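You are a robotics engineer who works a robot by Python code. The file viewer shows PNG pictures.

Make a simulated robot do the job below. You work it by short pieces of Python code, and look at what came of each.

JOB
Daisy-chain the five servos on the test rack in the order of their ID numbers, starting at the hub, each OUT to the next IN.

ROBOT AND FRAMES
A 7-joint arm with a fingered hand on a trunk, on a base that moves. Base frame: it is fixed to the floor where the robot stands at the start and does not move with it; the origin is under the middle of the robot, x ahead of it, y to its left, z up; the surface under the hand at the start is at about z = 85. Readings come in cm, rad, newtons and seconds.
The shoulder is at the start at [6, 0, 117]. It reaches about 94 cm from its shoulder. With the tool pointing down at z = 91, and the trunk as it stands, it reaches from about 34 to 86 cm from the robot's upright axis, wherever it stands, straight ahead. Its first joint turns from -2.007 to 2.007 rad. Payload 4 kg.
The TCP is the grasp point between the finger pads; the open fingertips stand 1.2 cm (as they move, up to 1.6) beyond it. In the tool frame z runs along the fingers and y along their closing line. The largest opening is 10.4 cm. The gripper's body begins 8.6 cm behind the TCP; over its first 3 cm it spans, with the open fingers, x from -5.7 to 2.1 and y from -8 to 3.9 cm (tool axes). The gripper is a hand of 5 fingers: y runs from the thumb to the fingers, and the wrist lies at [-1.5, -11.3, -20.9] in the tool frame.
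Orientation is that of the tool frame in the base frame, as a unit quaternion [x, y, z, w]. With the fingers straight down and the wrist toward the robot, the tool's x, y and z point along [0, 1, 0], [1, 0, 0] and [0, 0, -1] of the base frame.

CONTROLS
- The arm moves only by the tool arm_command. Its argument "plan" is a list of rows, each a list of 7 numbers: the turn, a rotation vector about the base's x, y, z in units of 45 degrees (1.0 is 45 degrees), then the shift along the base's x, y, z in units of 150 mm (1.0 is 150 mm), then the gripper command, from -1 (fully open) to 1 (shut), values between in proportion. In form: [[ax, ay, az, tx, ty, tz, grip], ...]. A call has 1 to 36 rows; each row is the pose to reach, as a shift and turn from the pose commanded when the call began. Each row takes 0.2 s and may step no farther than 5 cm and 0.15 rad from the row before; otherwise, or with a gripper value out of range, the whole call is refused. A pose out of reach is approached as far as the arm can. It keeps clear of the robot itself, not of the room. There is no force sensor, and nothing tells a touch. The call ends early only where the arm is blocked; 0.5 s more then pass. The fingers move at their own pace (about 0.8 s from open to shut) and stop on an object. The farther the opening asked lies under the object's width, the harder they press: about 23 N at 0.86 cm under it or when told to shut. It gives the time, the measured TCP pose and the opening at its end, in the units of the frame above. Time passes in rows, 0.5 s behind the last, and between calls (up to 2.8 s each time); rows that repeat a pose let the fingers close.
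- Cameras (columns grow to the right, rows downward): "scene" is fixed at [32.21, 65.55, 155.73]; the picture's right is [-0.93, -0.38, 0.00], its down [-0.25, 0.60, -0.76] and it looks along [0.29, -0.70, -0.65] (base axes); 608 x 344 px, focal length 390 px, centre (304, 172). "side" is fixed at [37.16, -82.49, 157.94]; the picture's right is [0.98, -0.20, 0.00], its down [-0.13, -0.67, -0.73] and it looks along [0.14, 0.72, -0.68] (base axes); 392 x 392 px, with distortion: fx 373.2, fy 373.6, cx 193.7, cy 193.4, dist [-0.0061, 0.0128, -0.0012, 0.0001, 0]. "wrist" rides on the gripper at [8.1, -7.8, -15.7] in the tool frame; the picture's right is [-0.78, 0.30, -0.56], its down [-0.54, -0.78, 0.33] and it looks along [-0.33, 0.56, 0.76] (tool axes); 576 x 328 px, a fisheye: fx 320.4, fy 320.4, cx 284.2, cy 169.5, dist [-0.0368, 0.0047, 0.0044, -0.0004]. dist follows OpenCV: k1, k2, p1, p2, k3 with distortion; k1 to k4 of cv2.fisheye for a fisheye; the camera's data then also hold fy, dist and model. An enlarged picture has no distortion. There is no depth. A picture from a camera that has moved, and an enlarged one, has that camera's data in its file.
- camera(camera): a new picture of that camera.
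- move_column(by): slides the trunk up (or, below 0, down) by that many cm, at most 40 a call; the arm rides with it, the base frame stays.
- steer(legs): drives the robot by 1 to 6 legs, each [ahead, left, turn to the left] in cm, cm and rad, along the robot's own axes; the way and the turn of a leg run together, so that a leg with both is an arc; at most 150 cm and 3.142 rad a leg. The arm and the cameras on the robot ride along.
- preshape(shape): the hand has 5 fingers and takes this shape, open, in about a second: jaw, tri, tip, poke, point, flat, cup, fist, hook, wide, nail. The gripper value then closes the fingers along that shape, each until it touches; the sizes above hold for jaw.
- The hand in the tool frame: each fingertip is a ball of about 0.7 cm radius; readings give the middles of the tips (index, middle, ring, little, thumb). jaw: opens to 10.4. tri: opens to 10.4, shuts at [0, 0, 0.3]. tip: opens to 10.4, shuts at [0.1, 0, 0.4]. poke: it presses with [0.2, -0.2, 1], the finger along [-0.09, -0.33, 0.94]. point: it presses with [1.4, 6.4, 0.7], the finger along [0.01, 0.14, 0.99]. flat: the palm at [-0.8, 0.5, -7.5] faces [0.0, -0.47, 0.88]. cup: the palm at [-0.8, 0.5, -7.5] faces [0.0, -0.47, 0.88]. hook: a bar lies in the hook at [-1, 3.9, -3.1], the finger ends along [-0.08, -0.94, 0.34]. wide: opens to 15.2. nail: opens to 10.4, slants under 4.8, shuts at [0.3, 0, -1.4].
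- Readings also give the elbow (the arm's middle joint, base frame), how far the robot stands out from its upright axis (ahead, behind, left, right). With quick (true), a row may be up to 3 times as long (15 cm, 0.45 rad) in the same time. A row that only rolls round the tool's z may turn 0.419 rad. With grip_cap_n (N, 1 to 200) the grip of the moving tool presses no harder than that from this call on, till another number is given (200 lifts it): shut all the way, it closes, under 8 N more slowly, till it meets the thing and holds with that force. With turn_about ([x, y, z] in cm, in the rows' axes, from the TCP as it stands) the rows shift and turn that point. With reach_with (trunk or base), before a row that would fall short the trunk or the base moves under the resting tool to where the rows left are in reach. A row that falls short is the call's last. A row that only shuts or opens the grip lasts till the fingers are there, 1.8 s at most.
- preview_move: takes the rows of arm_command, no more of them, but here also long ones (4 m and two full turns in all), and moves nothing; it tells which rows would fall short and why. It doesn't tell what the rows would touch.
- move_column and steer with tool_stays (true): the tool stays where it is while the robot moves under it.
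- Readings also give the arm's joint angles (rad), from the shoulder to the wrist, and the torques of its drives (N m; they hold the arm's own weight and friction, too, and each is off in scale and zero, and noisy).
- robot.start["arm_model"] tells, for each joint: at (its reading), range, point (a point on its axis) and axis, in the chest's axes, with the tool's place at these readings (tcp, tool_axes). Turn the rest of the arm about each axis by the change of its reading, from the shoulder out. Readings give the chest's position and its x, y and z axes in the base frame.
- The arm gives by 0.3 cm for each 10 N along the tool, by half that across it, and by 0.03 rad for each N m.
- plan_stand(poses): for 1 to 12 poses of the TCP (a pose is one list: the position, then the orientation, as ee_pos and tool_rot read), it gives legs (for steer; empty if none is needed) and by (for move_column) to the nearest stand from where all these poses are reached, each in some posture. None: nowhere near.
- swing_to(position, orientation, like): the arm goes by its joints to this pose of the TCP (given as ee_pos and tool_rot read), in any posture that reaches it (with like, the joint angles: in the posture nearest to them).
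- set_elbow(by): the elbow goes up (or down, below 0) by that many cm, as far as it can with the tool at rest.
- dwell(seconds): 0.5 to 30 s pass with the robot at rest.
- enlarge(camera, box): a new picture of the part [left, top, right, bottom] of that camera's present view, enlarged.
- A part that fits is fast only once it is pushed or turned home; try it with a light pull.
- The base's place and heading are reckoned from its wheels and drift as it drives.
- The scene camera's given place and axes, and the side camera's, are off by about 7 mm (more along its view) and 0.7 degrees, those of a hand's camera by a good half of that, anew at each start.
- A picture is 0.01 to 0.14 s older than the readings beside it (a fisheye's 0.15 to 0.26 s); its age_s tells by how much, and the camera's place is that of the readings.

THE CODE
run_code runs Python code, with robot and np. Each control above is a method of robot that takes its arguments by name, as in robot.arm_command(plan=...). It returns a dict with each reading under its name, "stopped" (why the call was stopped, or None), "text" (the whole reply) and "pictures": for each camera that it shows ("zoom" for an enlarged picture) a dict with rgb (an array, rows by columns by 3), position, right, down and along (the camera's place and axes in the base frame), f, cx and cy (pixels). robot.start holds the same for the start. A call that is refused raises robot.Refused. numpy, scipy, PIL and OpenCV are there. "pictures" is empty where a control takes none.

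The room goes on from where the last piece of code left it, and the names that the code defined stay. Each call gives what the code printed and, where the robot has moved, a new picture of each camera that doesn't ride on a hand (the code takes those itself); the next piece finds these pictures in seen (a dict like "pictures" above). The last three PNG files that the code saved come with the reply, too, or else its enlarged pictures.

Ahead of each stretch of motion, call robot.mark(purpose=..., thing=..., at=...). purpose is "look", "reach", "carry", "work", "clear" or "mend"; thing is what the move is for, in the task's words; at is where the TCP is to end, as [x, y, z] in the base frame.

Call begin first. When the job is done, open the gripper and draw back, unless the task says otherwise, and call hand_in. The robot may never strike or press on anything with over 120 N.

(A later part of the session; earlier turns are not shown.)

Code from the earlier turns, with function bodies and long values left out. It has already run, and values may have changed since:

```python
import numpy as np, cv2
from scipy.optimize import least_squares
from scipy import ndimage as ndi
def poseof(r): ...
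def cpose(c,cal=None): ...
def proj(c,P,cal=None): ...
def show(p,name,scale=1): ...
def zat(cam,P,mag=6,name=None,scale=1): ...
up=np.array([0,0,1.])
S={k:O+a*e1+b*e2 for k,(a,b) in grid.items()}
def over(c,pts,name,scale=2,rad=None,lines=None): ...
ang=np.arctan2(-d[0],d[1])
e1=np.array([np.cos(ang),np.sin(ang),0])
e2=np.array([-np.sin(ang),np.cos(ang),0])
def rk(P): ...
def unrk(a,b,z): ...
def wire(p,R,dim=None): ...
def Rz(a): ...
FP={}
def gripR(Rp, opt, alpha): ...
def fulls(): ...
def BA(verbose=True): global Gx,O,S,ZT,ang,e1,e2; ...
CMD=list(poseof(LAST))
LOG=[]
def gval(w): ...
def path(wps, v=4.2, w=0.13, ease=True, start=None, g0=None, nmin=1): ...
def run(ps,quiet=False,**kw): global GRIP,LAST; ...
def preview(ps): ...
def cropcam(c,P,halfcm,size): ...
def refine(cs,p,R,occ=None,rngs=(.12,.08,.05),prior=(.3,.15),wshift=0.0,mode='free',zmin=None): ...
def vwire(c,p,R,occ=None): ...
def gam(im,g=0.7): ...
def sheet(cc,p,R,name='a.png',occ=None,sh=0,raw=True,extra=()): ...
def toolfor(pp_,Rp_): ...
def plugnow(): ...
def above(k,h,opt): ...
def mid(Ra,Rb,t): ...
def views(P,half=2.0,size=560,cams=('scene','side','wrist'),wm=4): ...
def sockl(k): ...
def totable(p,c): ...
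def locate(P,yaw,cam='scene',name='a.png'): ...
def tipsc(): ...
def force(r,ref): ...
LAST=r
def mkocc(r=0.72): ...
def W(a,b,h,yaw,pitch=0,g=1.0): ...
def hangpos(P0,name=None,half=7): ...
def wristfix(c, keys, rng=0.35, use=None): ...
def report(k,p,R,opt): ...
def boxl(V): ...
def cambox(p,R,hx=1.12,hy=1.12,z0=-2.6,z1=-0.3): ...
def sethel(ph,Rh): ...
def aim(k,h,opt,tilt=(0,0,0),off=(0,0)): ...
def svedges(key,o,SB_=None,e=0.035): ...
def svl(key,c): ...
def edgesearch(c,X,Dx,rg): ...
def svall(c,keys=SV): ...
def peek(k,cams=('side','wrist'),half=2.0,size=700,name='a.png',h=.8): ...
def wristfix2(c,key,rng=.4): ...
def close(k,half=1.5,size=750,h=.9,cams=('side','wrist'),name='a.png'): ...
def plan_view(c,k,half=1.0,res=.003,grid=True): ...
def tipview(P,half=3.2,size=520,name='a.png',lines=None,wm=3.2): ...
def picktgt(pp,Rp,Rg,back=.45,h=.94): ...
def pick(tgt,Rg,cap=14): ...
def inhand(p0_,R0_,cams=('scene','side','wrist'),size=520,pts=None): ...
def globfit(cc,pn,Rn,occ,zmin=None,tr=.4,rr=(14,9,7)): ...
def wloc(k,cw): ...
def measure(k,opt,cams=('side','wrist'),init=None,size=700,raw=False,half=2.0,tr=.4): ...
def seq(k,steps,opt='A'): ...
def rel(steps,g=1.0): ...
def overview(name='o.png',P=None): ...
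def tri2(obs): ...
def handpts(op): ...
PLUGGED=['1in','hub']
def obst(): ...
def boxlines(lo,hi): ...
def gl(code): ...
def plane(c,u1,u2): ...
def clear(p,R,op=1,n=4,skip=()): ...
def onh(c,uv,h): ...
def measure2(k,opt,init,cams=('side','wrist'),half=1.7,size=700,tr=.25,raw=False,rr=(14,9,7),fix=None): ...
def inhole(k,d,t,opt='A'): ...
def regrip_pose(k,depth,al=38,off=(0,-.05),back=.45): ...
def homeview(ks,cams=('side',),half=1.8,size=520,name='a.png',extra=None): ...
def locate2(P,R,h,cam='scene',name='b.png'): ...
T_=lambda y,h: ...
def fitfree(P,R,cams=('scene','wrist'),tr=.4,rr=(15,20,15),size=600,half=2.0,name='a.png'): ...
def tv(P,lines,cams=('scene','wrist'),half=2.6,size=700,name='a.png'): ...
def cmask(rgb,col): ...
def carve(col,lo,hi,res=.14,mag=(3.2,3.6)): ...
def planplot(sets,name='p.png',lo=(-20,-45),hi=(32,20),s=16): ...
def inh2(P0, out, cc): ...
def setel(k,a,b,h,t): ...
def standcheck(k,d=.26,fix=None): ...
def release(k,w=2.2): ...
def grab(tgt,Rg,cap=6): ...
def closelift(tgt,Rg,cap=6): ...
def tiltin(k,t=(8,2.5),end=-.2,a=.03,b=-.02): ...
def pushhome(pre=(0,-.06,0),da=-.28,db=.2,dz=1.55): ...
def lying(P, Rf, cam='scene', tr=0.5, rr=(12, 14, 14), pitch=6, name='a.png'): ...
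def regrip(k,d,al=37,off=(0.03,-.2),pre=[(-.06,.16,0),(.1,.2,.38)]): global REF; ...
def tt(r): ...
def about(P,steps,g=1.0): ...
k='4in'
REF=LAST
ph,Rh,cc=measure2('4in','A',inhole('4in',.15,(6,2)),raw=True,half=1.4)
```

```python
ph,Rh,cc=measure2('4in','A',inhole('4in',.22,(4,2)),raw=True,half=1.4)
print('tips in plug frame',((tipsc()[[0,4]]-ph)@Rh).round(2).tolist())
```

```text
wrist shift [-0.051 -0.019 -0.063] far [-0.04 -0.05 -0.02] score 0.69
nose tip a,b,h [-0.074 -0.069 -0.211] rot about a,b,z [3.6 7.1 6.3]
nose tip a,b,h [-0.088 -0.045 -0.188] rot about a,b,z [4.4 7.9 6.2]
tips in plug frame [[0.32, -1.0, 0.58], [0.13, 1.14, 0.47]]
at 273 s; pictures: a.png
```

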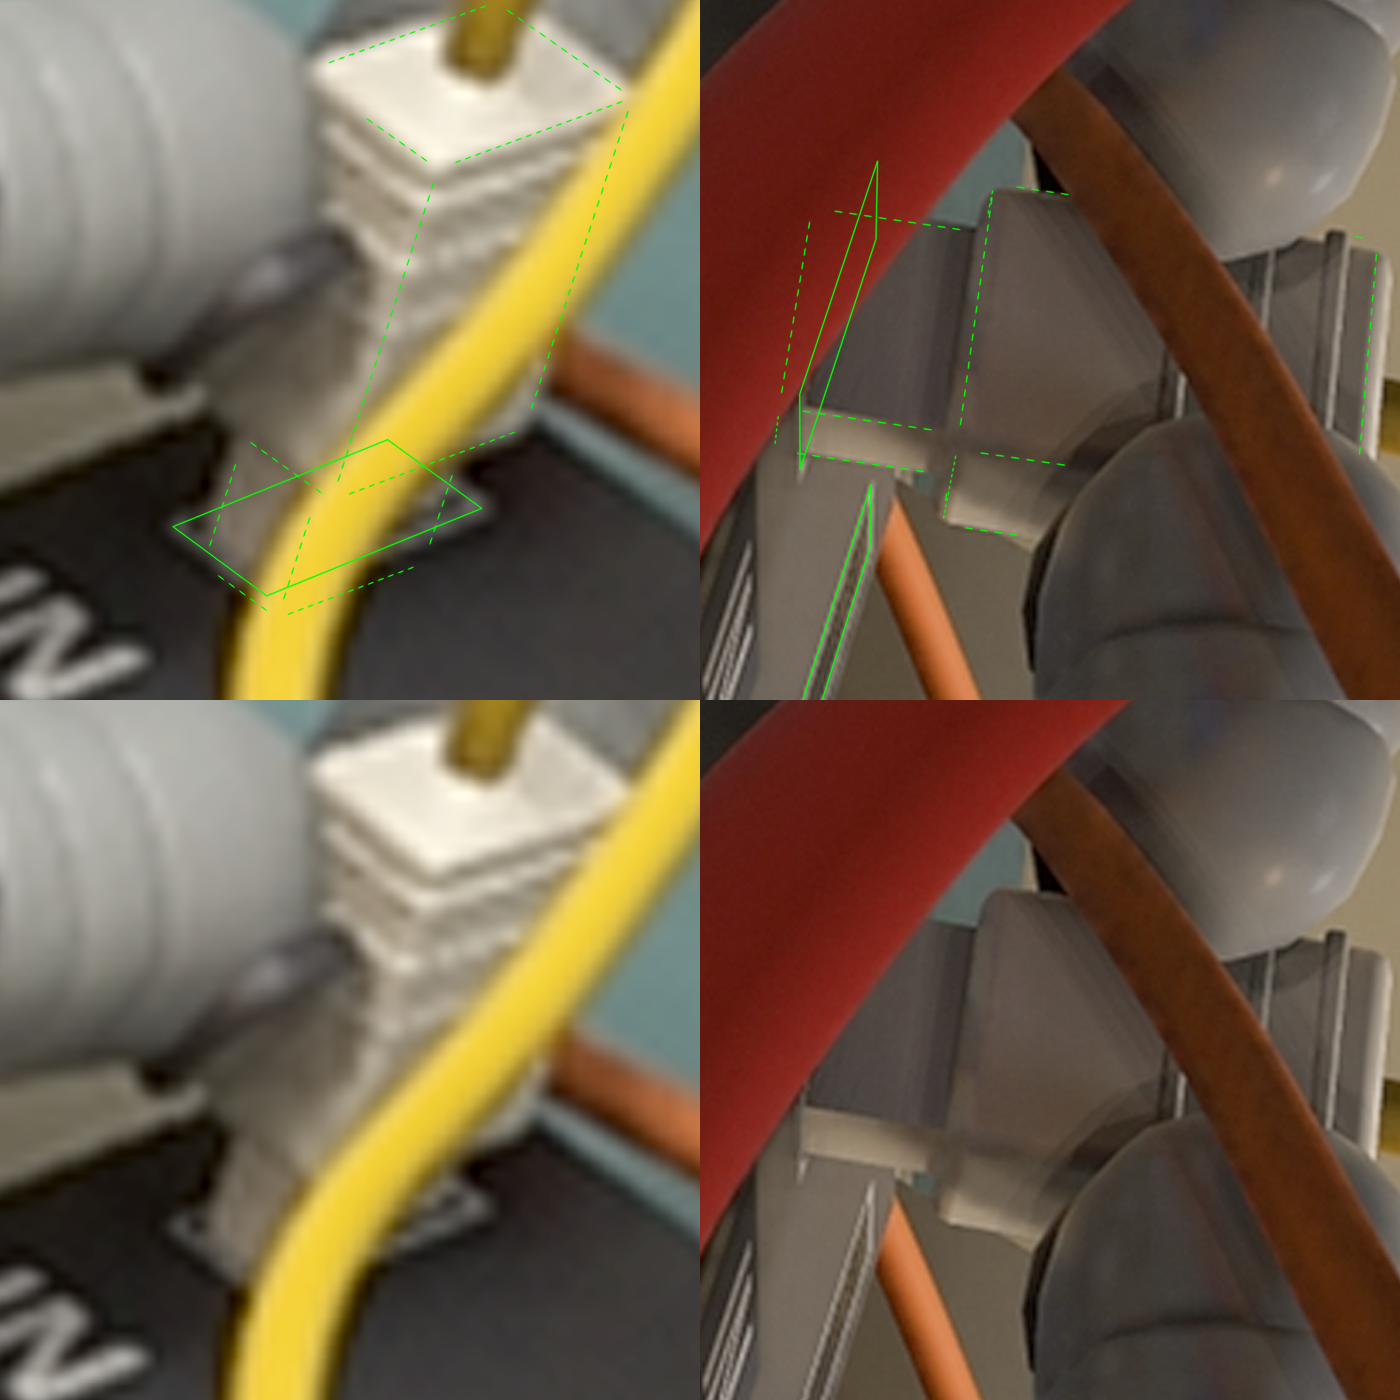

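```python
run(rel([(-.1,-.02,-.03),(-.2,-.05,-.11),(-.26,-.07,-.22)]),grip_cap_n=18); print(force(LAST,REF))
```

```text
t 273.3 tcp [  9.177 -11.543  89.46 ] err [0.168 0.025 0.349] rot [0.04 0.12 0.07] w 0.47 tips [0.32, 0.98, -1.16] [0.09, -1.23, -1.52] 
 q [-1.026, 1.587, -1.136, 1.702, 2.405, -0.009, -1.887] tau [0.57, -16.76, -3.85, 1.62, 0.13, 0.0, 0.16] elbow [-29.  24. 117.]
["joints allow a turn about the tool's z of: [5.585, -0.524]"]
[ 2.3  2.3 11.3]
at 273 s; pictures: scene, side
```

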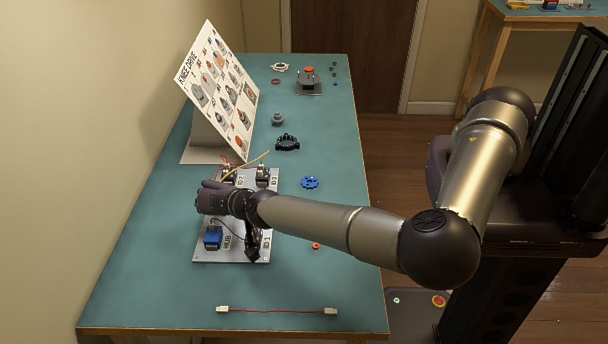

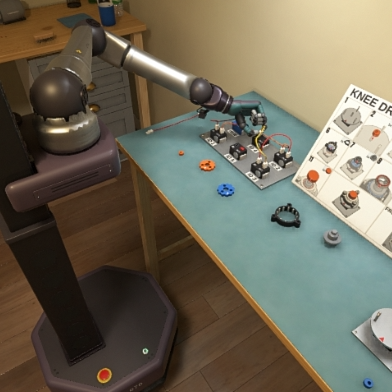

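```python
ph,Rh,cc=measure2('4in','A',inhole('4in',.24,(4,3)),raw=True,half=1.4)
print('tips in plug frame',((tipsc()[[0,4]]-ph)@Rh).round(2).tolist())
```

```text
wrist shift [-0.08  -0.037 -0.062] far [0.11 0.13 0.02] score 0.47
nose tip a,b,h [-0.12  -0.114 -0.11 ] rot about a,b,z [ 8.7  3.  -0.3]
nose tip a,b,h [-0.1   -0.083 -0.101] rot about a,b,z [10.   2.2 -0.5]
tips in plug frame [[0.53, -0.9, 0.43], [0.35, 1.34, 0.39]]
at 273 s; pictures: a.png
```

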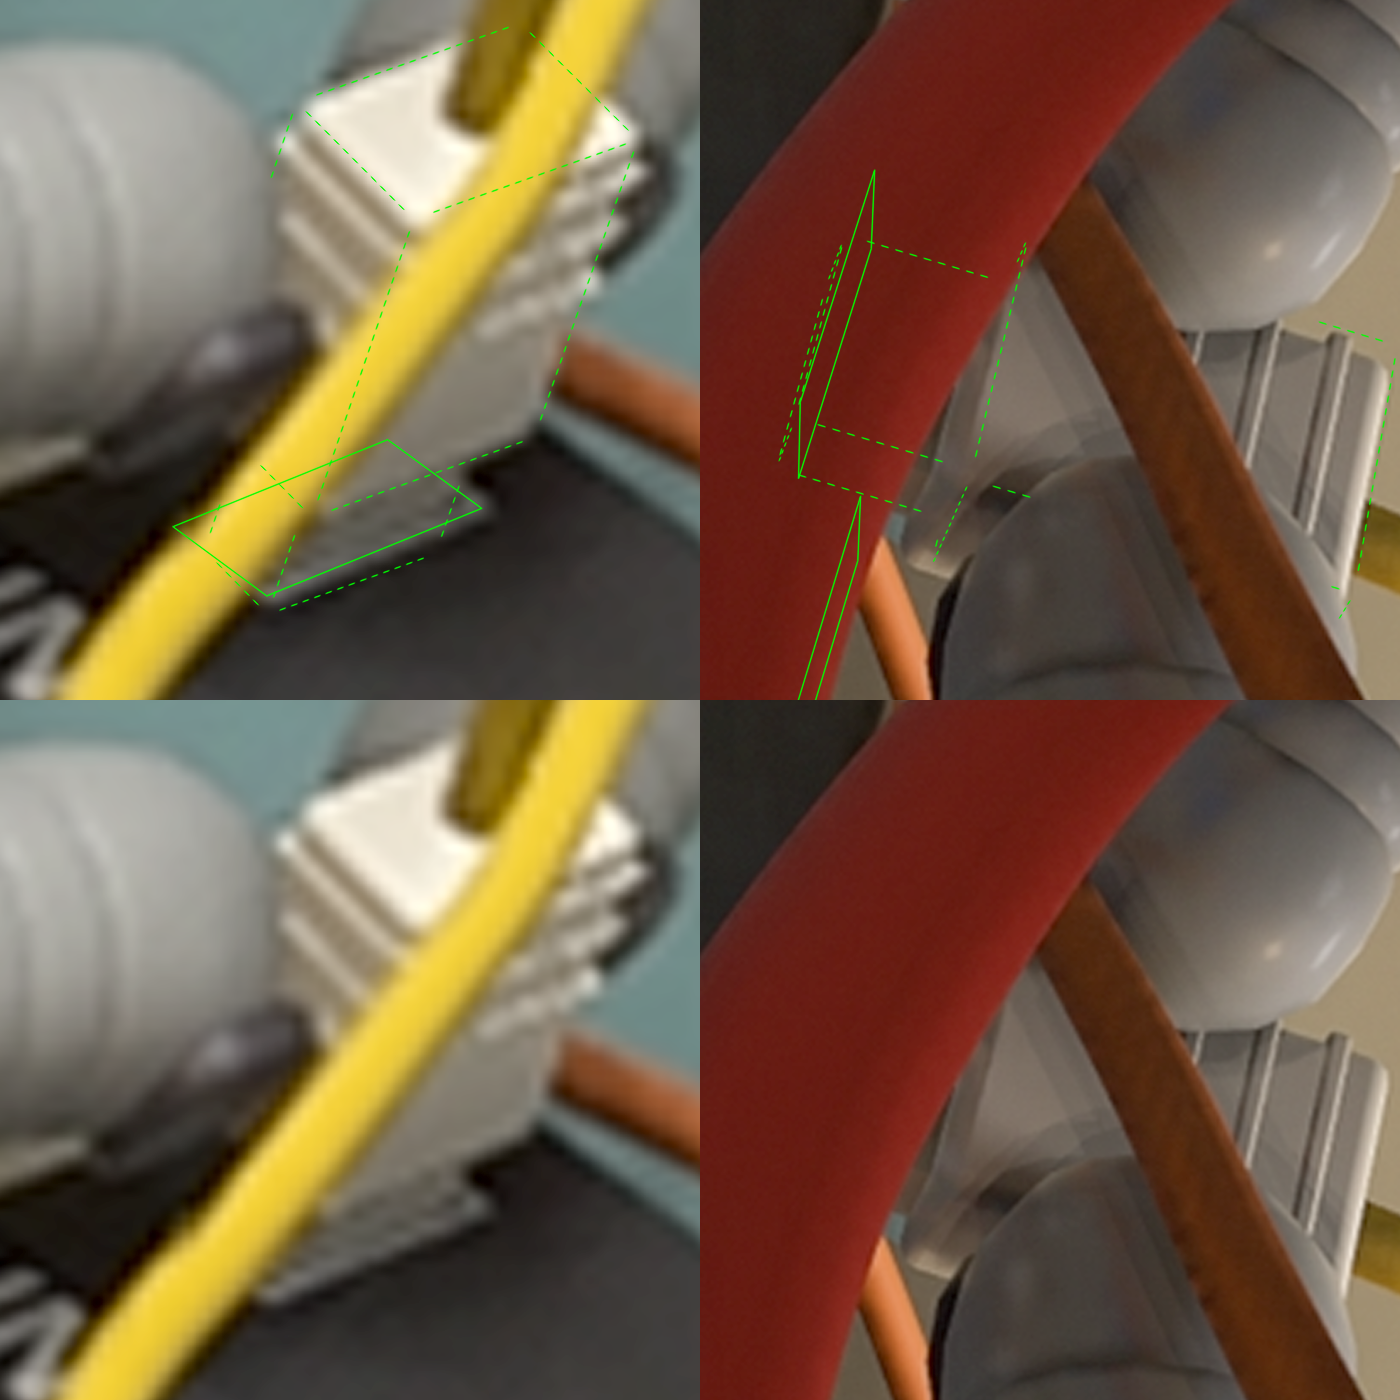

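```python
for r in LOG[-4:]:
    p,R=poseof(r); ft=np.array(r['fingertips']); ftw=ft if ft.max()>30 else p+ft@R.T
    print([(np.array([(x-S[k])@e1,(x-S[k])@e2,(x-S[k])[2]]).round(2)).tolist() for x in ftw[[0,4]]], np.degrees(np.arcsin(-R[2,2])).round(1))
```

```text
[[1.27, 0.25, 2.07], [-1.09, 0.14, 2.02]] 34.0
[[1.17, 0.23, 1.79], [-1.16, 0.22, 1.9]] 34.0
[[1.1, 0.59, 1.36], [-0.97, 0.22, 1.83]] 33.8
[[1.01, 0.19, 1.26], [-1.22, 0.13, 1.52]] 34.1
at 273 s; pictures: none, as the robot has not moved
```

```python
run(rel([(.02,.1,0),(.04,.19,-.06),(.06,.22,-.17)]),grip_cap_n=18); print(force(LAST,REF))
print([(np.array([(x-S[k])@e1,(x-S[k])@e2,(x-S[k])[2]]).round(2)).tolist() for x in tipsc()[[0,4]]])
```

```text
t 274.2 tcp [  9.075 -11.364  89.34 ] err [ 0.006 -0.015  0.399] rot [ 0.09  0.1  -0.01] w 0.45 tips [0.32, 0.98, -1.16] [0.09, -1.23, -1.52] 
 q [-1.026, 1.587, -1.131, 1.698, 2.403, -0.017, -1.885] tau [-0.03, -17.64, -2.66, 0.66, 0.1, 0.44, 0.21] elbow [-29.  24. 117.]
["joints allow a turn about the tool's z of: [5.585, -0.524]"]
[ 2.1  0.6 12.6]
[[0.91, 0.38, 0.74], [-1.33, 0.33, 1.0]]
at 274 s; pictures: scene, side
```

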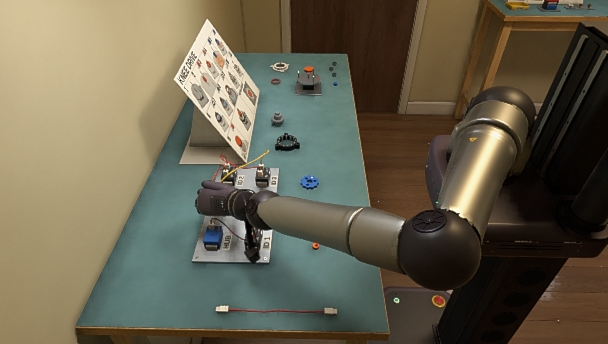

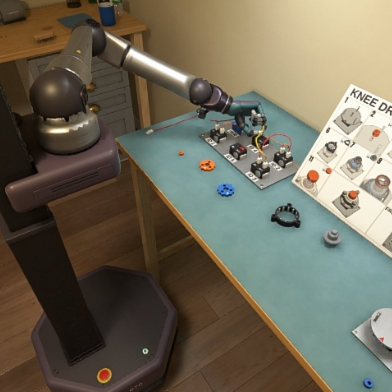

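```python
def sidefit(k,d=.22,t=(4,2),half=1.5,size=700,extra_wrist=True,name='a.png'):
    fulls(); c=cropcam(zat('side',S[k]+up*.8,6),S[k]+up*.8,half,size); occ0=mkocc()
    m=cmask(c['rgb'],'yellow')|cmask(c['rgb'],'red')|cmask(c['rgb'],'orange'); m=ndi.binary_dilation(m,iterations=int(size/half/2*.07))
    def occ(o,P):
        u,v=np.rint(proj(c,P)).astype(int).ravel()[:2]
        return occ0(o,P) or (0<=u<size and 0<=v<size and m[v,u])
    p,R=inhole(k,d,t); o=cpose(c)[0]; zmin=S[k][2]+.08
    def snap(p,R):
        ray_=(p-o)/np.linalg.norm(p-o); n=R[:,0]
        f=lambda s:((p+s*ray_)+n*(S[k][2]-(p+s*ray_)[2])/n[2]-S[k])[:2]
        s=least_squares(lambda x:np.array([f(x[0])@e1[:2]*.5,f(x[0])@e2[:2]]),[0.]).x[0]; return p+s*ray_
    p,R,fv=globfit([c],p,R,occ,zmin,.2,(10,8,6)); p=snap(p,R); report(k,p,R,'A')
    p,R,i=refine([c],p,R,occ,rngs=(.05,.04),zmin=zmin,prior=(.06,.15)); p=snap(p,R); report(k,p,R,'A')
    ims=[over(dict(c,rgb=gam(c['rgb'])),(),None,1,None,vwire(c,p,R,occ)+sockl(k)),gam(c['rgb'])]
    if extra_wrist: ims.append(gam(cropcam(zat('wrist',S[k]+up*.8,4.4),S[k]+up*.8,half,size)['rgb']))
    show(np.hstack(ims),name); return p,R
ph,Rh=sidefit('4in',size=600)
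print('tips in plug frame',((tipsc()[[0,4]]-ph)@Rh).round(2).tolist())
```

```text
nose tip a,b,h [ 0.022  0.036 -0.36 ] rot about a,b,z [ 7.3  2.6 -3.8]
nose tip a,b,h [ 0.02   0.041 -0.297] rot about a,b,z [ 9.3  1.3 -2.9]
tips in plug frame [[0.53, -0.84, 0.55], [0.31, 1.4, 0.42]]
at 274 s; pictures: a.png
```

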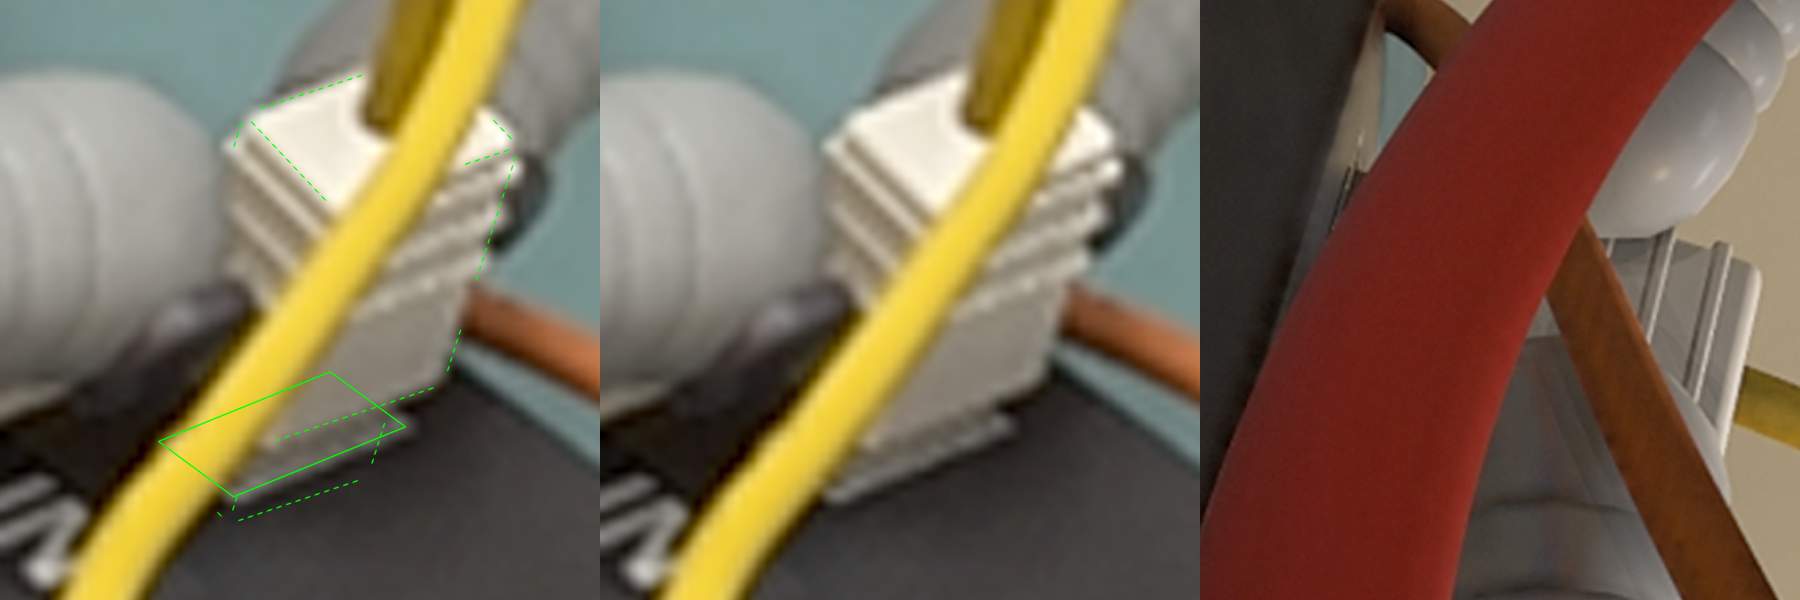

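```python
pt,Rt=regrip_pose('4in',.3,al=36,off=(.05,-.15),back=.4)
robot.mark(purpose='work',thing='yellow plug into ID4 IN',at=[float(x) for x in pt])
regrip('4in',.3,al=36,off=(.05,-.15),pre=[(0,0,.15),(.06,0,.42)])
```

```text
6.871797554407285 [(0.09, 'ID4', 'index'), (1.1, 'ID4h', 'nails'), (1.15, 'ID4f', 'index')] [(0.87, 'ID4', 'thumb'), (1.38, 'ID4h', 'nails'), (1.93, 'ID4f', 'thumb')]
t 276.5 tcp [  9.103 -11.869  89.61 ] err [0.053 0.064 0.035] rot [-0.08 -0.25  0.39] w 2.25 tips [0.23, 1.87, -1.42] [0.2, -1.88, -1.4] 
 q [-0.901, 1.391, -0.967, 1.642, 2.332, -0.192, -1.995] tau [0.45, -22.63, -9.0, -0.96, -0.2, -0.48, 0.06] elbow [-26.  21. 123.]
["joints allow a turn about the tool's z of: [2.269, -0.698]"]
at 276 s; pictures: scene, side
```

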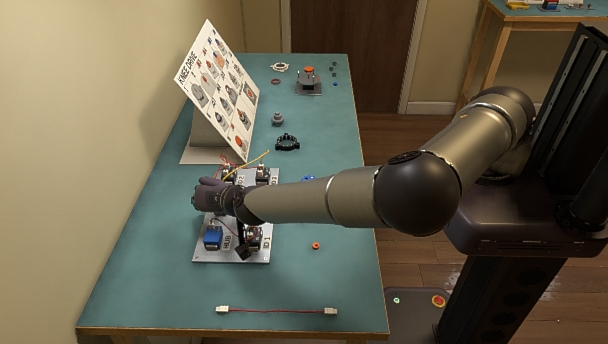

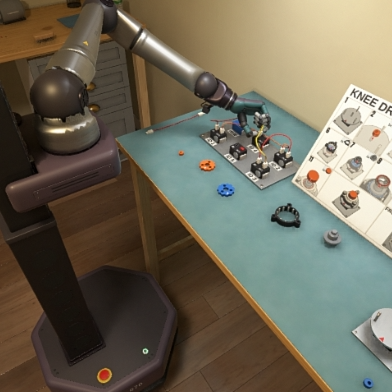

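```python
ph,Rh=sidefit('4in',d=.3,size=600,name='b.png',half=2.0)
ph2,Rh2=standcheck('4in',.3)
print('tips in plug frame',((tipsc()[[0,4]]-ph)@Rh).round(2).tolist())
```

```text
nose tip a,b,h [ 0.048  0.021 -0.3  ] rot about a,b,z [ 6.2 -1.1 -2.3]
nose tip a,b,h [ 0.029  0.027 -0.286] rot about a,b,z [ 6.8 -0.9 -2.2]
wrist shift [-0.102 -0.045 -0.012] far [-0.1  -0.07 -0.13] score 0.65
wrist shift [0.015 0.008 0.029] score -0.01
nose tip a,b,h [-0.018 -0.028 -0.246] rot about a,b,z [ 6.4 -0.6 -1.9]
nose tip a,b,h [-0.018 -0.011 -0.246] rot about a,b,z [ 6.9 -0.8 -1.8]
tips in plug frame [[-0.28, -1.96, 0.14], [-0.36, 1.78, -0.01]]
tips in plug frame [[-0.33, -1.92, 0.12], [-0.41, 1.83, -0.06]]
at 276 s; pictures: b.png, a.png
```

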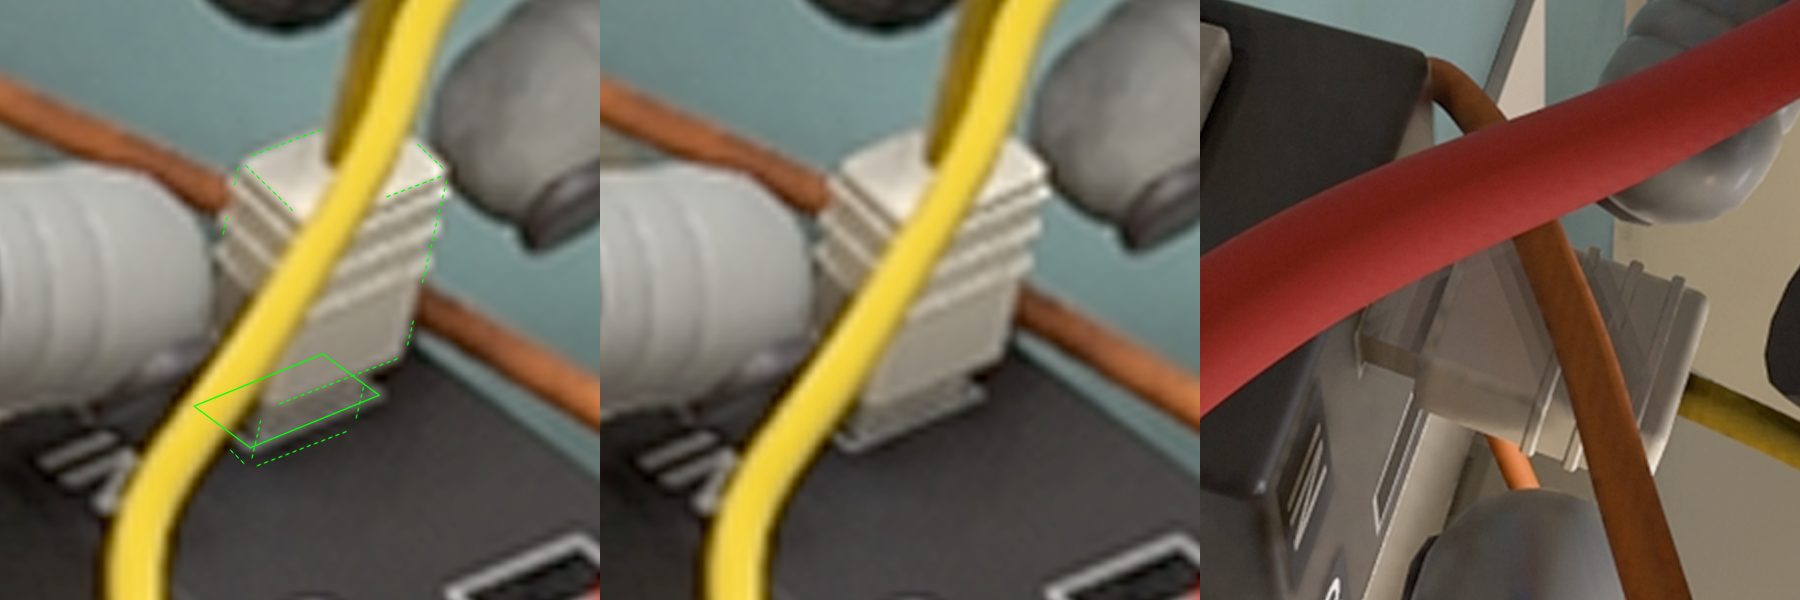

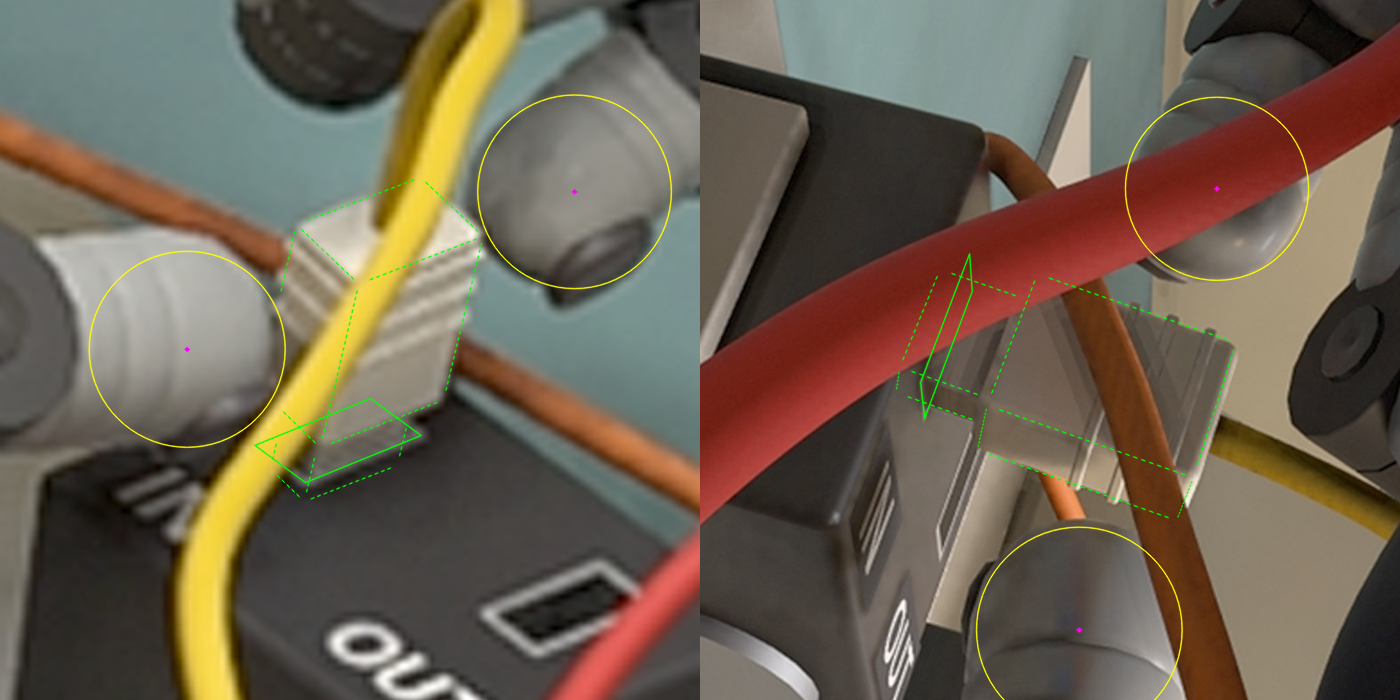

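```python
robot.mark(purpose='work',thing='yellow plug into ID4 IN',at=[float(x) for x in CMD[0]-1.5*up])
pushhome(pre=(0,-.11,0),da=-.25,db=.3,dz=1.5)
```

```text
t 279.0 tcp [  8.98  -11.853  88.99 ] err [ 0.18  -0.11   0.915] rot [-0.07 -0.51 -0.31] w 0.66 tips [0.31, 1.04, -1.28] [0.01, -1.08, -1.82] 
 q [-0.895, 1.412, -0.956, 1.625, 2.33, -0.206, -1.972] tau [-0.93, -15.21, 3.06, 0.05, 0.79, 1.23, 0.28] elbow [-25.  21. 123.]
["joints allow a turn about the tool's z of: [2.269, -0.698]"]
[ 4.1 -2.5 22. ]
at 279 s; pictures: scene, side
```

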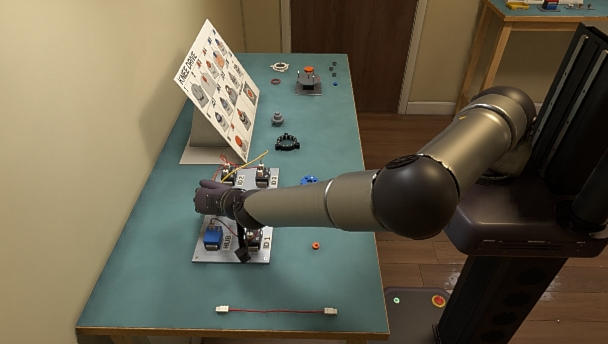

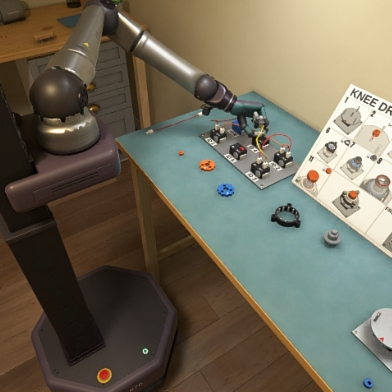

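```python
homeview(['4in'],cams=('side','wrist'),size=700)
```

```text
at 279 s; pictures: a.png
```

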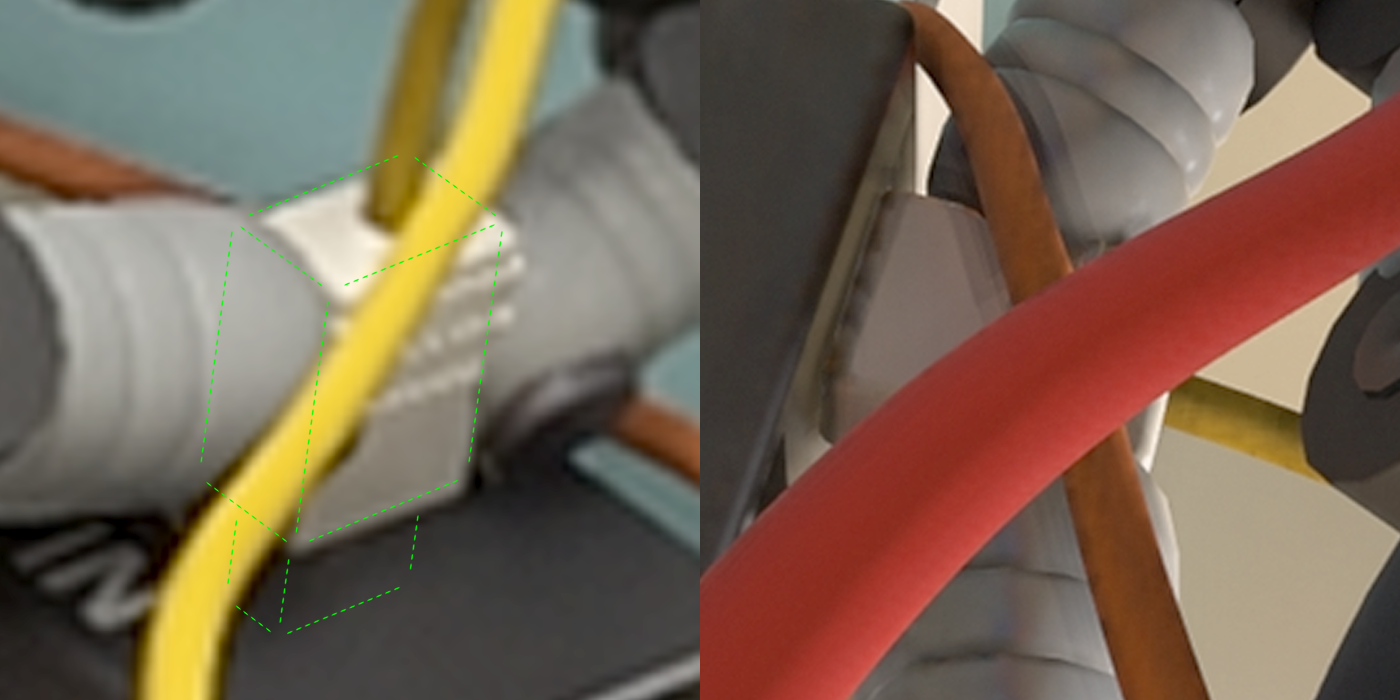

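```python
robot.mark(purpose='work',thing='light pull on plug in ID4 IN',at=[float(x) for x in CMD[0]+1.3*up])
r=run(rel([(.08,-.04,.6),(.17,-.08,1.1),(.2,-.1,1.33)])); print(force(LAST,REF))
```

```text
t 280.1 tcp [  8.986 -11.919  89.23 ] err [-0.014 -0.077 -0.175] rot [-0.25  0.05  0.14] w 0.42 tips [0.34, 0.97, -1.24] [0.3, -1.16, -1.46] 
 q [-0.892, 1.391, -0.953, 1.634, 2.313, -0.206, -1.981] tau [-0.62, -24.3, -12.74, -0.43, -0.6, -1.16, -0.04] elbow [-26.  21. 123.]
["joints allow a turn about the tool's z of: [2.269, -0.698]"]
[ 2.9 -1.3 -8.6]
at 280 s; pictures: scene, side
```

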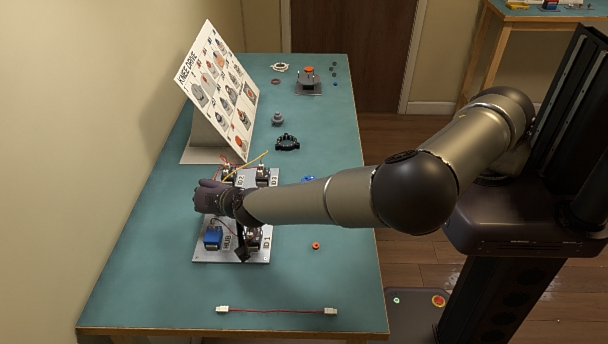

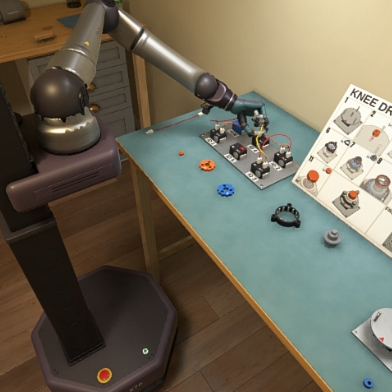

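```python
homeview(['4in'],cams=('side','wrist'),size=600)
print({k_:(rk(v[0]).round(2), np.degrees(np.arctan2(v[1][1,0],v[1][0,0])-ang).round(1)) for k_,v in FP.items()})
pa,Ra=locate2(*FP['red3a'][:2],.41,name='b.png'); pb,Rb=locate2(*FP['red3b'][:2],.41,name='c.png')
print(np.linalg.norm(pa-pb))
```

```text
{'red1a': (array([ 22.33, -11.12,  85.38]), np.float64(-91.6)), 'red1b': (array([23.03,  9.35, 85.37]), np.float64(88.2)), 'red2a': (array([17.37, -6.28, 85.38]), np.float64(-89.1)), 'red2b': (array([17.4 , 14.22, 85.38]), np.float64(90.0)), 'orangea': (array([27.98,  3.33, 85.38]), np.float64(-11.9)), 'orangeb': (array([-5.62, 11.14, 85.37]), np.float64(-193.4)), 'red3a': (array([ 3.56, 15.22, 85.37]), np.float64(-0.1)), 'red3b': (array([-16.99,  15.23,  85.38]), np.float64(-180.5)), 'yellowa': (array([-21.67, -68.62,  85.37]), np.float64(-90.0)), 'yellowb': (array([-21.69, -41.15,  85.39]), np.float64(89.8))}
plug [ 3.537 15.253 85.387] yaw 0.1 {'n': [200], 'med': 0.011, 'shift': array([0., 0., 0.])}
plug [-16.958  15.242  85.387] yaw -180.2 {'n': [182], 'med': 0.006, 'shift': array([0., 0., 0.])}
20.49455930089309
at 280 s; pictures: a.png, b.png, c.png
```

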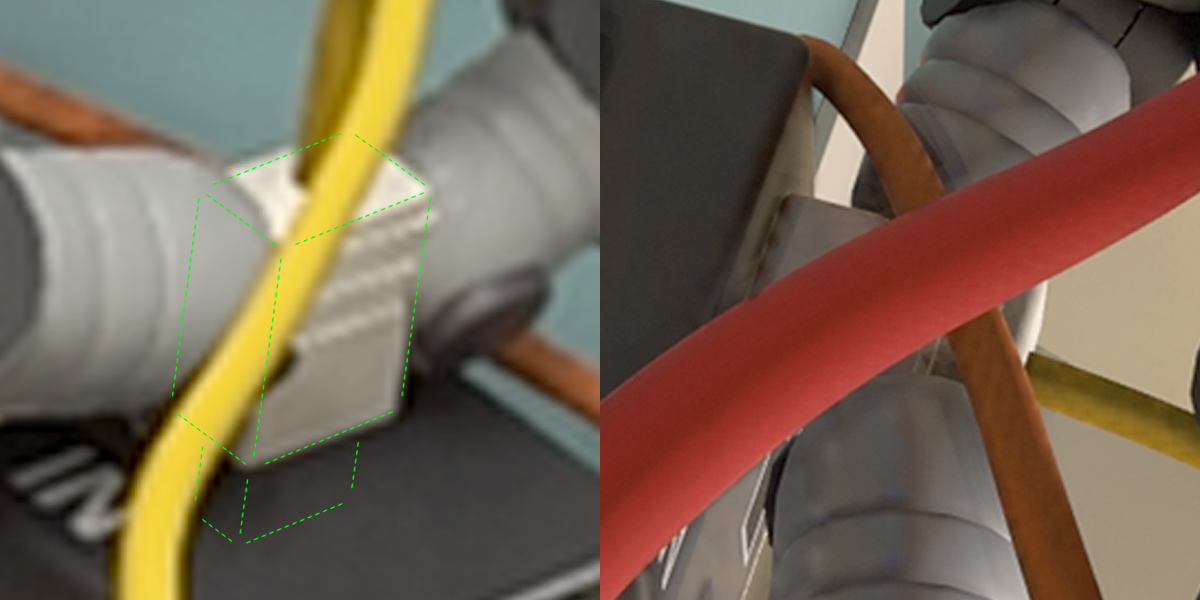

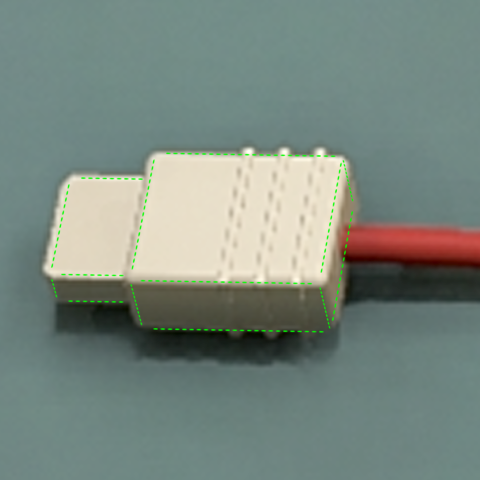

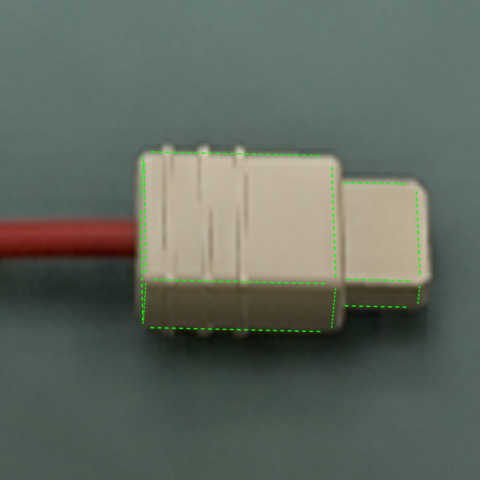

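```python
PLUGGED.append('4in')
for i in list(range(28,36))+list(range(66,74))+list(range(82,96))+list(range(102,107)):
    r=LOG[i]; p,R=poseof(r); print(i,round(r['clock'],1),(rk(p)-[0,0,ZT]).round(1),'yaw',np.degrees(np.arctan2(R[1,1],R[0,1])-ang+np.pi/2).round(0),'elev',np.degrees(np.arcsin(-R[2,2])).round(0),'w',r['gripper_width'])
print('pick clearance (skip table): rows=azimuth, cols=distance')
for az in (0,15,30,45,60,75):
    row=[]
    for d in (9,10.5,12,13.5):
        pp_=unrk(9+d*np.cos(np.radians(az)),-13.1+d*np.sin(np.radians(az)),ZT+.4); Rf_=Rz(ang+np.radians(az+10)); Rg_=gripR(Rf_,'A',28); g_,t_=picktgt(pp_,Rf_,Rg_,.5,.85)
        row.append(clear(t_,Rg_,1,1,skip=('table',))[0])
    print(az,row)
```

```text
28 65.5 [-6.9  5.9 13.1] yaw 100.0 elev 70.0 w 2.5
29 68.8 [-12.9  -1.4   1.1] yaw 177.0 elev 90.0 w 3.38
30 71.2 [-12.8  -1.3  -0.2] yaw 177.0 elev 90.0 w 1.71
31 73.8 [-12.9   6.   -0.2] yaw 248.0 elev 89.0 w 1.65
32 78.0 [-12.9   5.7   3.2] yaw 158.0 elev 60.0 w 2.38
33 80.3 [-11.9   8.2   0.7] yaw 106.0 elev 60.0 w 2.38
34 83.4 [-12.1   8.1   1.5] yaw 102.0 elev 60.0 w 0.52
35 87.2 [ 9.5 -3.2  5.4] yaw 88.0 elev 36.0 w 0.4
66 160.0 [  9.  -22.2   4.3] yaw 90.0 elev 38.0 w 0.59
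67 161.0 [  8.9 -21.5   5.1] yaw 90.0 elev 38.0 w 2.71
68 164.9 [18.1  0.8  0.3] yaw 78.0 elev 60.0 w 2.62
69 166.0 [17.6  0.8  0.2] yaw 78.0 elev 60.0 w 2.17
70 168.0 [16.8  1.   0.4] yaw 78.0 elev 60.0 w 2.19
71 169.9 [17.5  0.3 -0.4] yaw 77.0 elev 66.0 w 2.17
72 171.7 [17.6  0.3  1.3] yaw 77.0 elev 66.0 w 0.76
73 175.2 [ 0.  -3.8  5.8] yaw 88.0 elev 37.0 w 0.76
82 187.6 [ 0.  -3.6  5.3] yaw 90.0 elev 36.0 w 2.45
83 191.8 [23.   9.  -0.5] yaw 90.0 elev 60.0 w 2.33
84 193.4 [23.   8.8  1.3] yaw 90.0 elev 60.0 w 0.7
85 197.5 [  9.3 -24.9   6. ] yaw 90.0 elev 34.0 w 0.66
86 199.0 [  9.4 -24.8   4.9] yaw 91.0 elev 37.0 w 0.54
87 200.7 [  9.3 -24.5   4.8] yaw 91.0 elev 37.0 w 0.54
88 201.5 [  9.3 -24.6   4.6] yaw 91.0 elev 37.0 w 0.5
89 203.8 [  9.1 -25.    4.6] yaw 90.0 elev 37.0 w 2.27
90 206.4 [  9.  -25.1   3.9] yaw 90.0 elev 37.0 w 0.7
91 207.2 [  9.  -24.9   4.2] yaw 90.0 elev 37.0 w 0.61
92 208.2 [  8.9 -24.6   5.2] yaw 90.0 elev 37.0 w 2.26
93 210.8 [ 21.3 -22.9   0.8] yaw 88.0 elev 88.0 w 2.26
94 213.1 [ 21.3 -22.3   0.7] yaw 88.0 elev 88.0 w 0.83
95 216.4 [  0.3 -22.6   6.1] yaw 94.0 elev 24.0 w 0.67
102 226.4 [ -0.1 -22.    5.3] yaw 90.0 elev 35.0 w 2.53
103 231.0 [-21.7 -41.2  -0.3] yaw 90.0 elev 60.0 w 2.29
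104 232.2 [-21.7 -41.1  -0.5] yaw 90.0 elev 60.0 w 1.17
105 233.3 [-21.7 -41.2   1.2] yaw 90.0 elev 60.0 w 0.7
106 238.6 [  0.4 -24.9   5.8] yaw 90.0 elev 34.0 w 0.79
pick clearance (skip table): rows=azimuth, cols=distance
0 [(0.04, 'plate', 'little'), (0.65, 'p4in', 'palm2'), (1.37, 'p4in', 'palm2'), (2.49, 'p4in', 'palm2')]
15 [(0.3, 'plate', 'little'), (0.4, 'p4in', 'palm2'), (1.01, 'p4in', 'palm2'), (1.96, 'p4in', 'palm2')]
30 [(0.31, 'plate', 'little'), (0.21, 'p4in', 'palm2'), (0.69, 'p4in', 'palm2'), (1.43, 'p4in', 'palm2')]
45 [(-0.25, 'plate', 'thumb'), (-0.07, 'plate', 'thumb'), (0.33, 'p4in', 'palm2'), (1.09, 'p4in', 'palm2')]
60 [(-0.59, 'plate', 'nails'), (-1.05, 'HUB', 'thumb'), (-1.29, 'HUB', 'thumb'), (-0.67, 'HUB', 'thumb')]
75 [(-1.0, 'ID4', 'little'), (-1.46, 'HUBf', 'thumb'), (-2.14, 'HUB', 'thumb'), (-2.26, 'HUB', 'thumb')]
at 280 s; pictures: none, as the robot has not moved
```

```python
pp,Rp=pa,Ra; Rf=Rz(np.arctan2(Ra[1,0],Ra[0,0]))
Rg=gripR(Rf,'A',30); g,tgt=picktgt(pp,Rf,Rg,.48,.85); g2=gval(2.2)
p0_,R0_=CMD[0].copy(),CMD[1].copy()
wps=[(p0_+1.3*e2+4.2*up,R0_,g2),(unrk(7,-1,ZT+15),mid(R0_,Rg,.4),g2),(tgt+up*7-e2*1.5,mid(R0_,Rg,.9),g2),(tgt+up*1.5,Rg,g2)]
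ps=path(wps,v=4.2,w=.135,start=(p0_+.4*e2+.8*up,R0_),g0=g2); print(len(ps))
preview(ps+[(tgt-up*.4,Rg,g2)])
for i,(p,R,g_) in enumerate(ps): print(i,(rk(p)-[0,0,ZT]).round(1),clear(p,R,1,3))
print(clear(tgt-up*.3,Rg,1,4))
```

```text
18
every row is in reach
fingertips at the last pose, as now bent (base frame): [[62.5, 32.5, 85.4], [58.9, 32.4, 88.7], [57.1, 32.0, 88.6], [55.9, 31.6, 88.5], [61.5, 34.4, 85.6]]
0 [  9.  -10.9   7.6] [(2.39, 'p4in', 'nails'), (3.79, 'ID4', 'nails'), (4.49, 'ID4h', 'nails')]
1 [ 8.9 -9.7  9.9] [(4.83, 'p4in', 'nails'), (6.19, 'ID4', 'nails'), (6.75, 'phub', 'thumb')]
2 [ 8.7 -8.3 11.5] [(6.73, 'p4in', 'nails'), (7.15, 'phub', 'thumb'), (7.71, 'p1out', 'thumb')]
3 [ 8.4 -6.9 12.8] [(7.8, 'phub', 'thumb'), (8.22, 'p1out', 'thumb'), (8.55, 'p4in', 'nails')]
4 [ 8.  -5.3 13.8] [(8.54, 'phub', 'nails'), (8.89, 'p1out', 'thumb'), (9.13, 'p1in', 'thumb')]
5 [ 7.6 -3.7 14.5] [(9.25, 'phub', 'nails'), (9.45, 'p1in', 'thumb'), (9.53, 'p1out', 'thumb')]
6 [ 7.3 -2.1 14.9] [(9.76, 'p1in', 'thumb'), (9.83, 'phub', 'nails'), (10.22, 'p1out', 'thumb')]
7 [ 6.9 -0.4 15. ] [(10.05, 'p1in', 'thumb'), (10.38, 'phub', 'nails'), (10.92, 'p1out', 'thumb')]
8 [ 6.4  1.4 14.7] [(10.43, 'p1in', 'thumb'), (10.68, 'phub', 'nails'), (11.19, 'HUB', 'nails')]
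9 [ 5.9  3.4 14.1] [(10.7, 'p1in', 'nails'), (10.84, 'phub', 'nails'), (11.33, 'HUB', 'nails')]
10 [ 5.3  5.5 13.3] [(11.04, 'p1in', 'nails'), (11.1, 'HUB', 'nails'), (11.16, 'phub', 'nails')]
11 [ 4.8  7.6 12.2] [(10.87, 'HUB', 'nails'), (10.9, 'p1in', 'nails'), (11.66, 'ID1', 'nails')]
12 [ 4.3  9.6 10.9] [(10.23, 'p1in', 'ring'), (10.88, 'HUB', 'nails'), (10.94, 'table', 'nails')]
13 [ 3.9 11.4  9.3] [(9.51, 'table', 'nails'), (9.83, 'p1in', 'ring'), (10.63, 'ID1', 'middle')]
14 [ 3.6 12.9  7.6] [(7.93, 'table', 'nails'), (9.69, 'p1in', 'middle'), (10.12, 'ID1', 'middle')]
15 [ 3.5 14.1  5.6] [(6.01, 'table', 'nails'), (8.87, 'plate', 'middle'), (9.44, 'p1in', 'index')]
16 [ 3.5 14.9  2.7] [(3.22, 'table', 'nails'), (7.18, 'plate', 'index'), (8.78, 'ID1', 'index')]
17 [ 3.5 15.3  1. ] [(1.48, 'table', 'nails'), (6.19, 'plate', 'index'), (8.51, 'ID1f', 'index')]
[(-0.32, 'table', 'nails'), (5.42, 'plate', 'index'), (8.34, 'ID1f', 'index'), (8.67, 'ID1', 'index')]
at 280 s; pictures: scene, side
```

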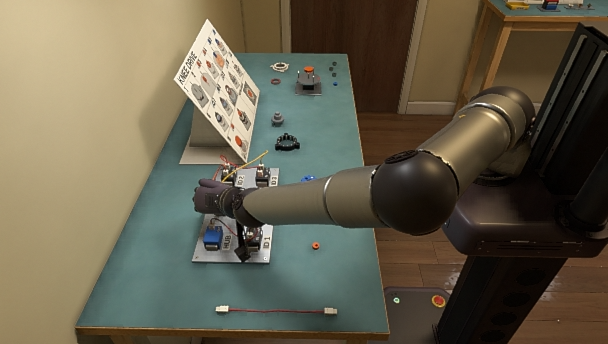

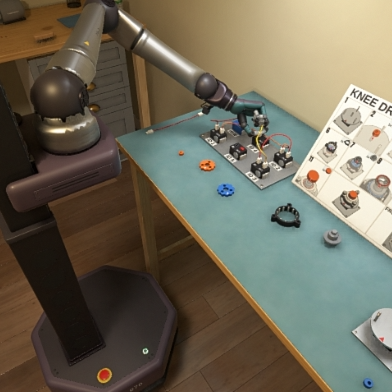

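```python
p0_,R0_,g2=release('4in')
robot.mark(purpose='reach',thing='far plug of the last red cable',at=[float(x) for x in tgt])
wps=[(p0_+1.3*e2+4.2*up,R0_,g2),(unrk(7,-1,ZT+14),mid(R0_,Rg,.4),g2),(tgt+up*7-e2*1.2,mid(R0_,Rg,.92),g2),(tgt+up*1.8,Rg,g2)]
run(path(wps,v=4.2,w=.135)+[(tgt+up*.8,Rg,g2),(tgt+up*.2,Rg,g2),(tgt-up*.05,Rg,g2)])
print(((tipsc()[[0,4]]-pp)@Rf).round(2))
```

```text
t 285.6 tcp [ 3.549 15.358 84.56 ] err [-0.001  0.105  0.138] rot [-0.13  0.23  0.15] w 2.36 tips [0.19, 1.94, -1.37] [0.2, -1.93, -1.51] 
 q [-0.939, 1.175, -0.356, 1.445, 2.487, -0.819, -0.113] tau [-0.51, -23.92, -3.92, -2.59, -0.84, -0.29, 0.06] elbow [-28.  20. 130.]
["joints allow a turn about the tool's z of: [3.665, -1.047]"]
[[-0.51 -1.94  0.32]
 [-0.57  1.93  0.44]]
at 286 s; pictures: scene, side
```

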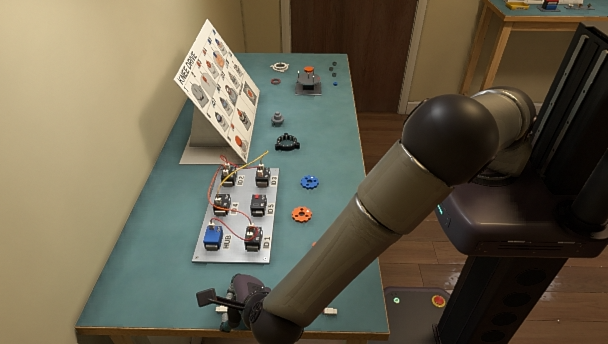

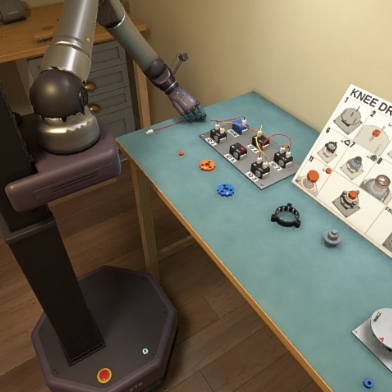

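```python
cc=tv(pp+up*.2,wire(pp,Rp),cams=('scene','wrist'),name='a.png')
Go=carve('orange',(-2,-25,0),(18,2,11)); Gr=carve('red',(-4,-28,0),(16,4,13)); Gy=carve('yellow',(-6,-30,3),(16,-5,15))
planplot([Go,Gr,Gy],lo=(-8,-30),hi=(20,6),s=28)
overview(P=unrk(4,-13,ZT+4))
```

```text
at 286 s; pictures: a.png, p.png, o.png
```

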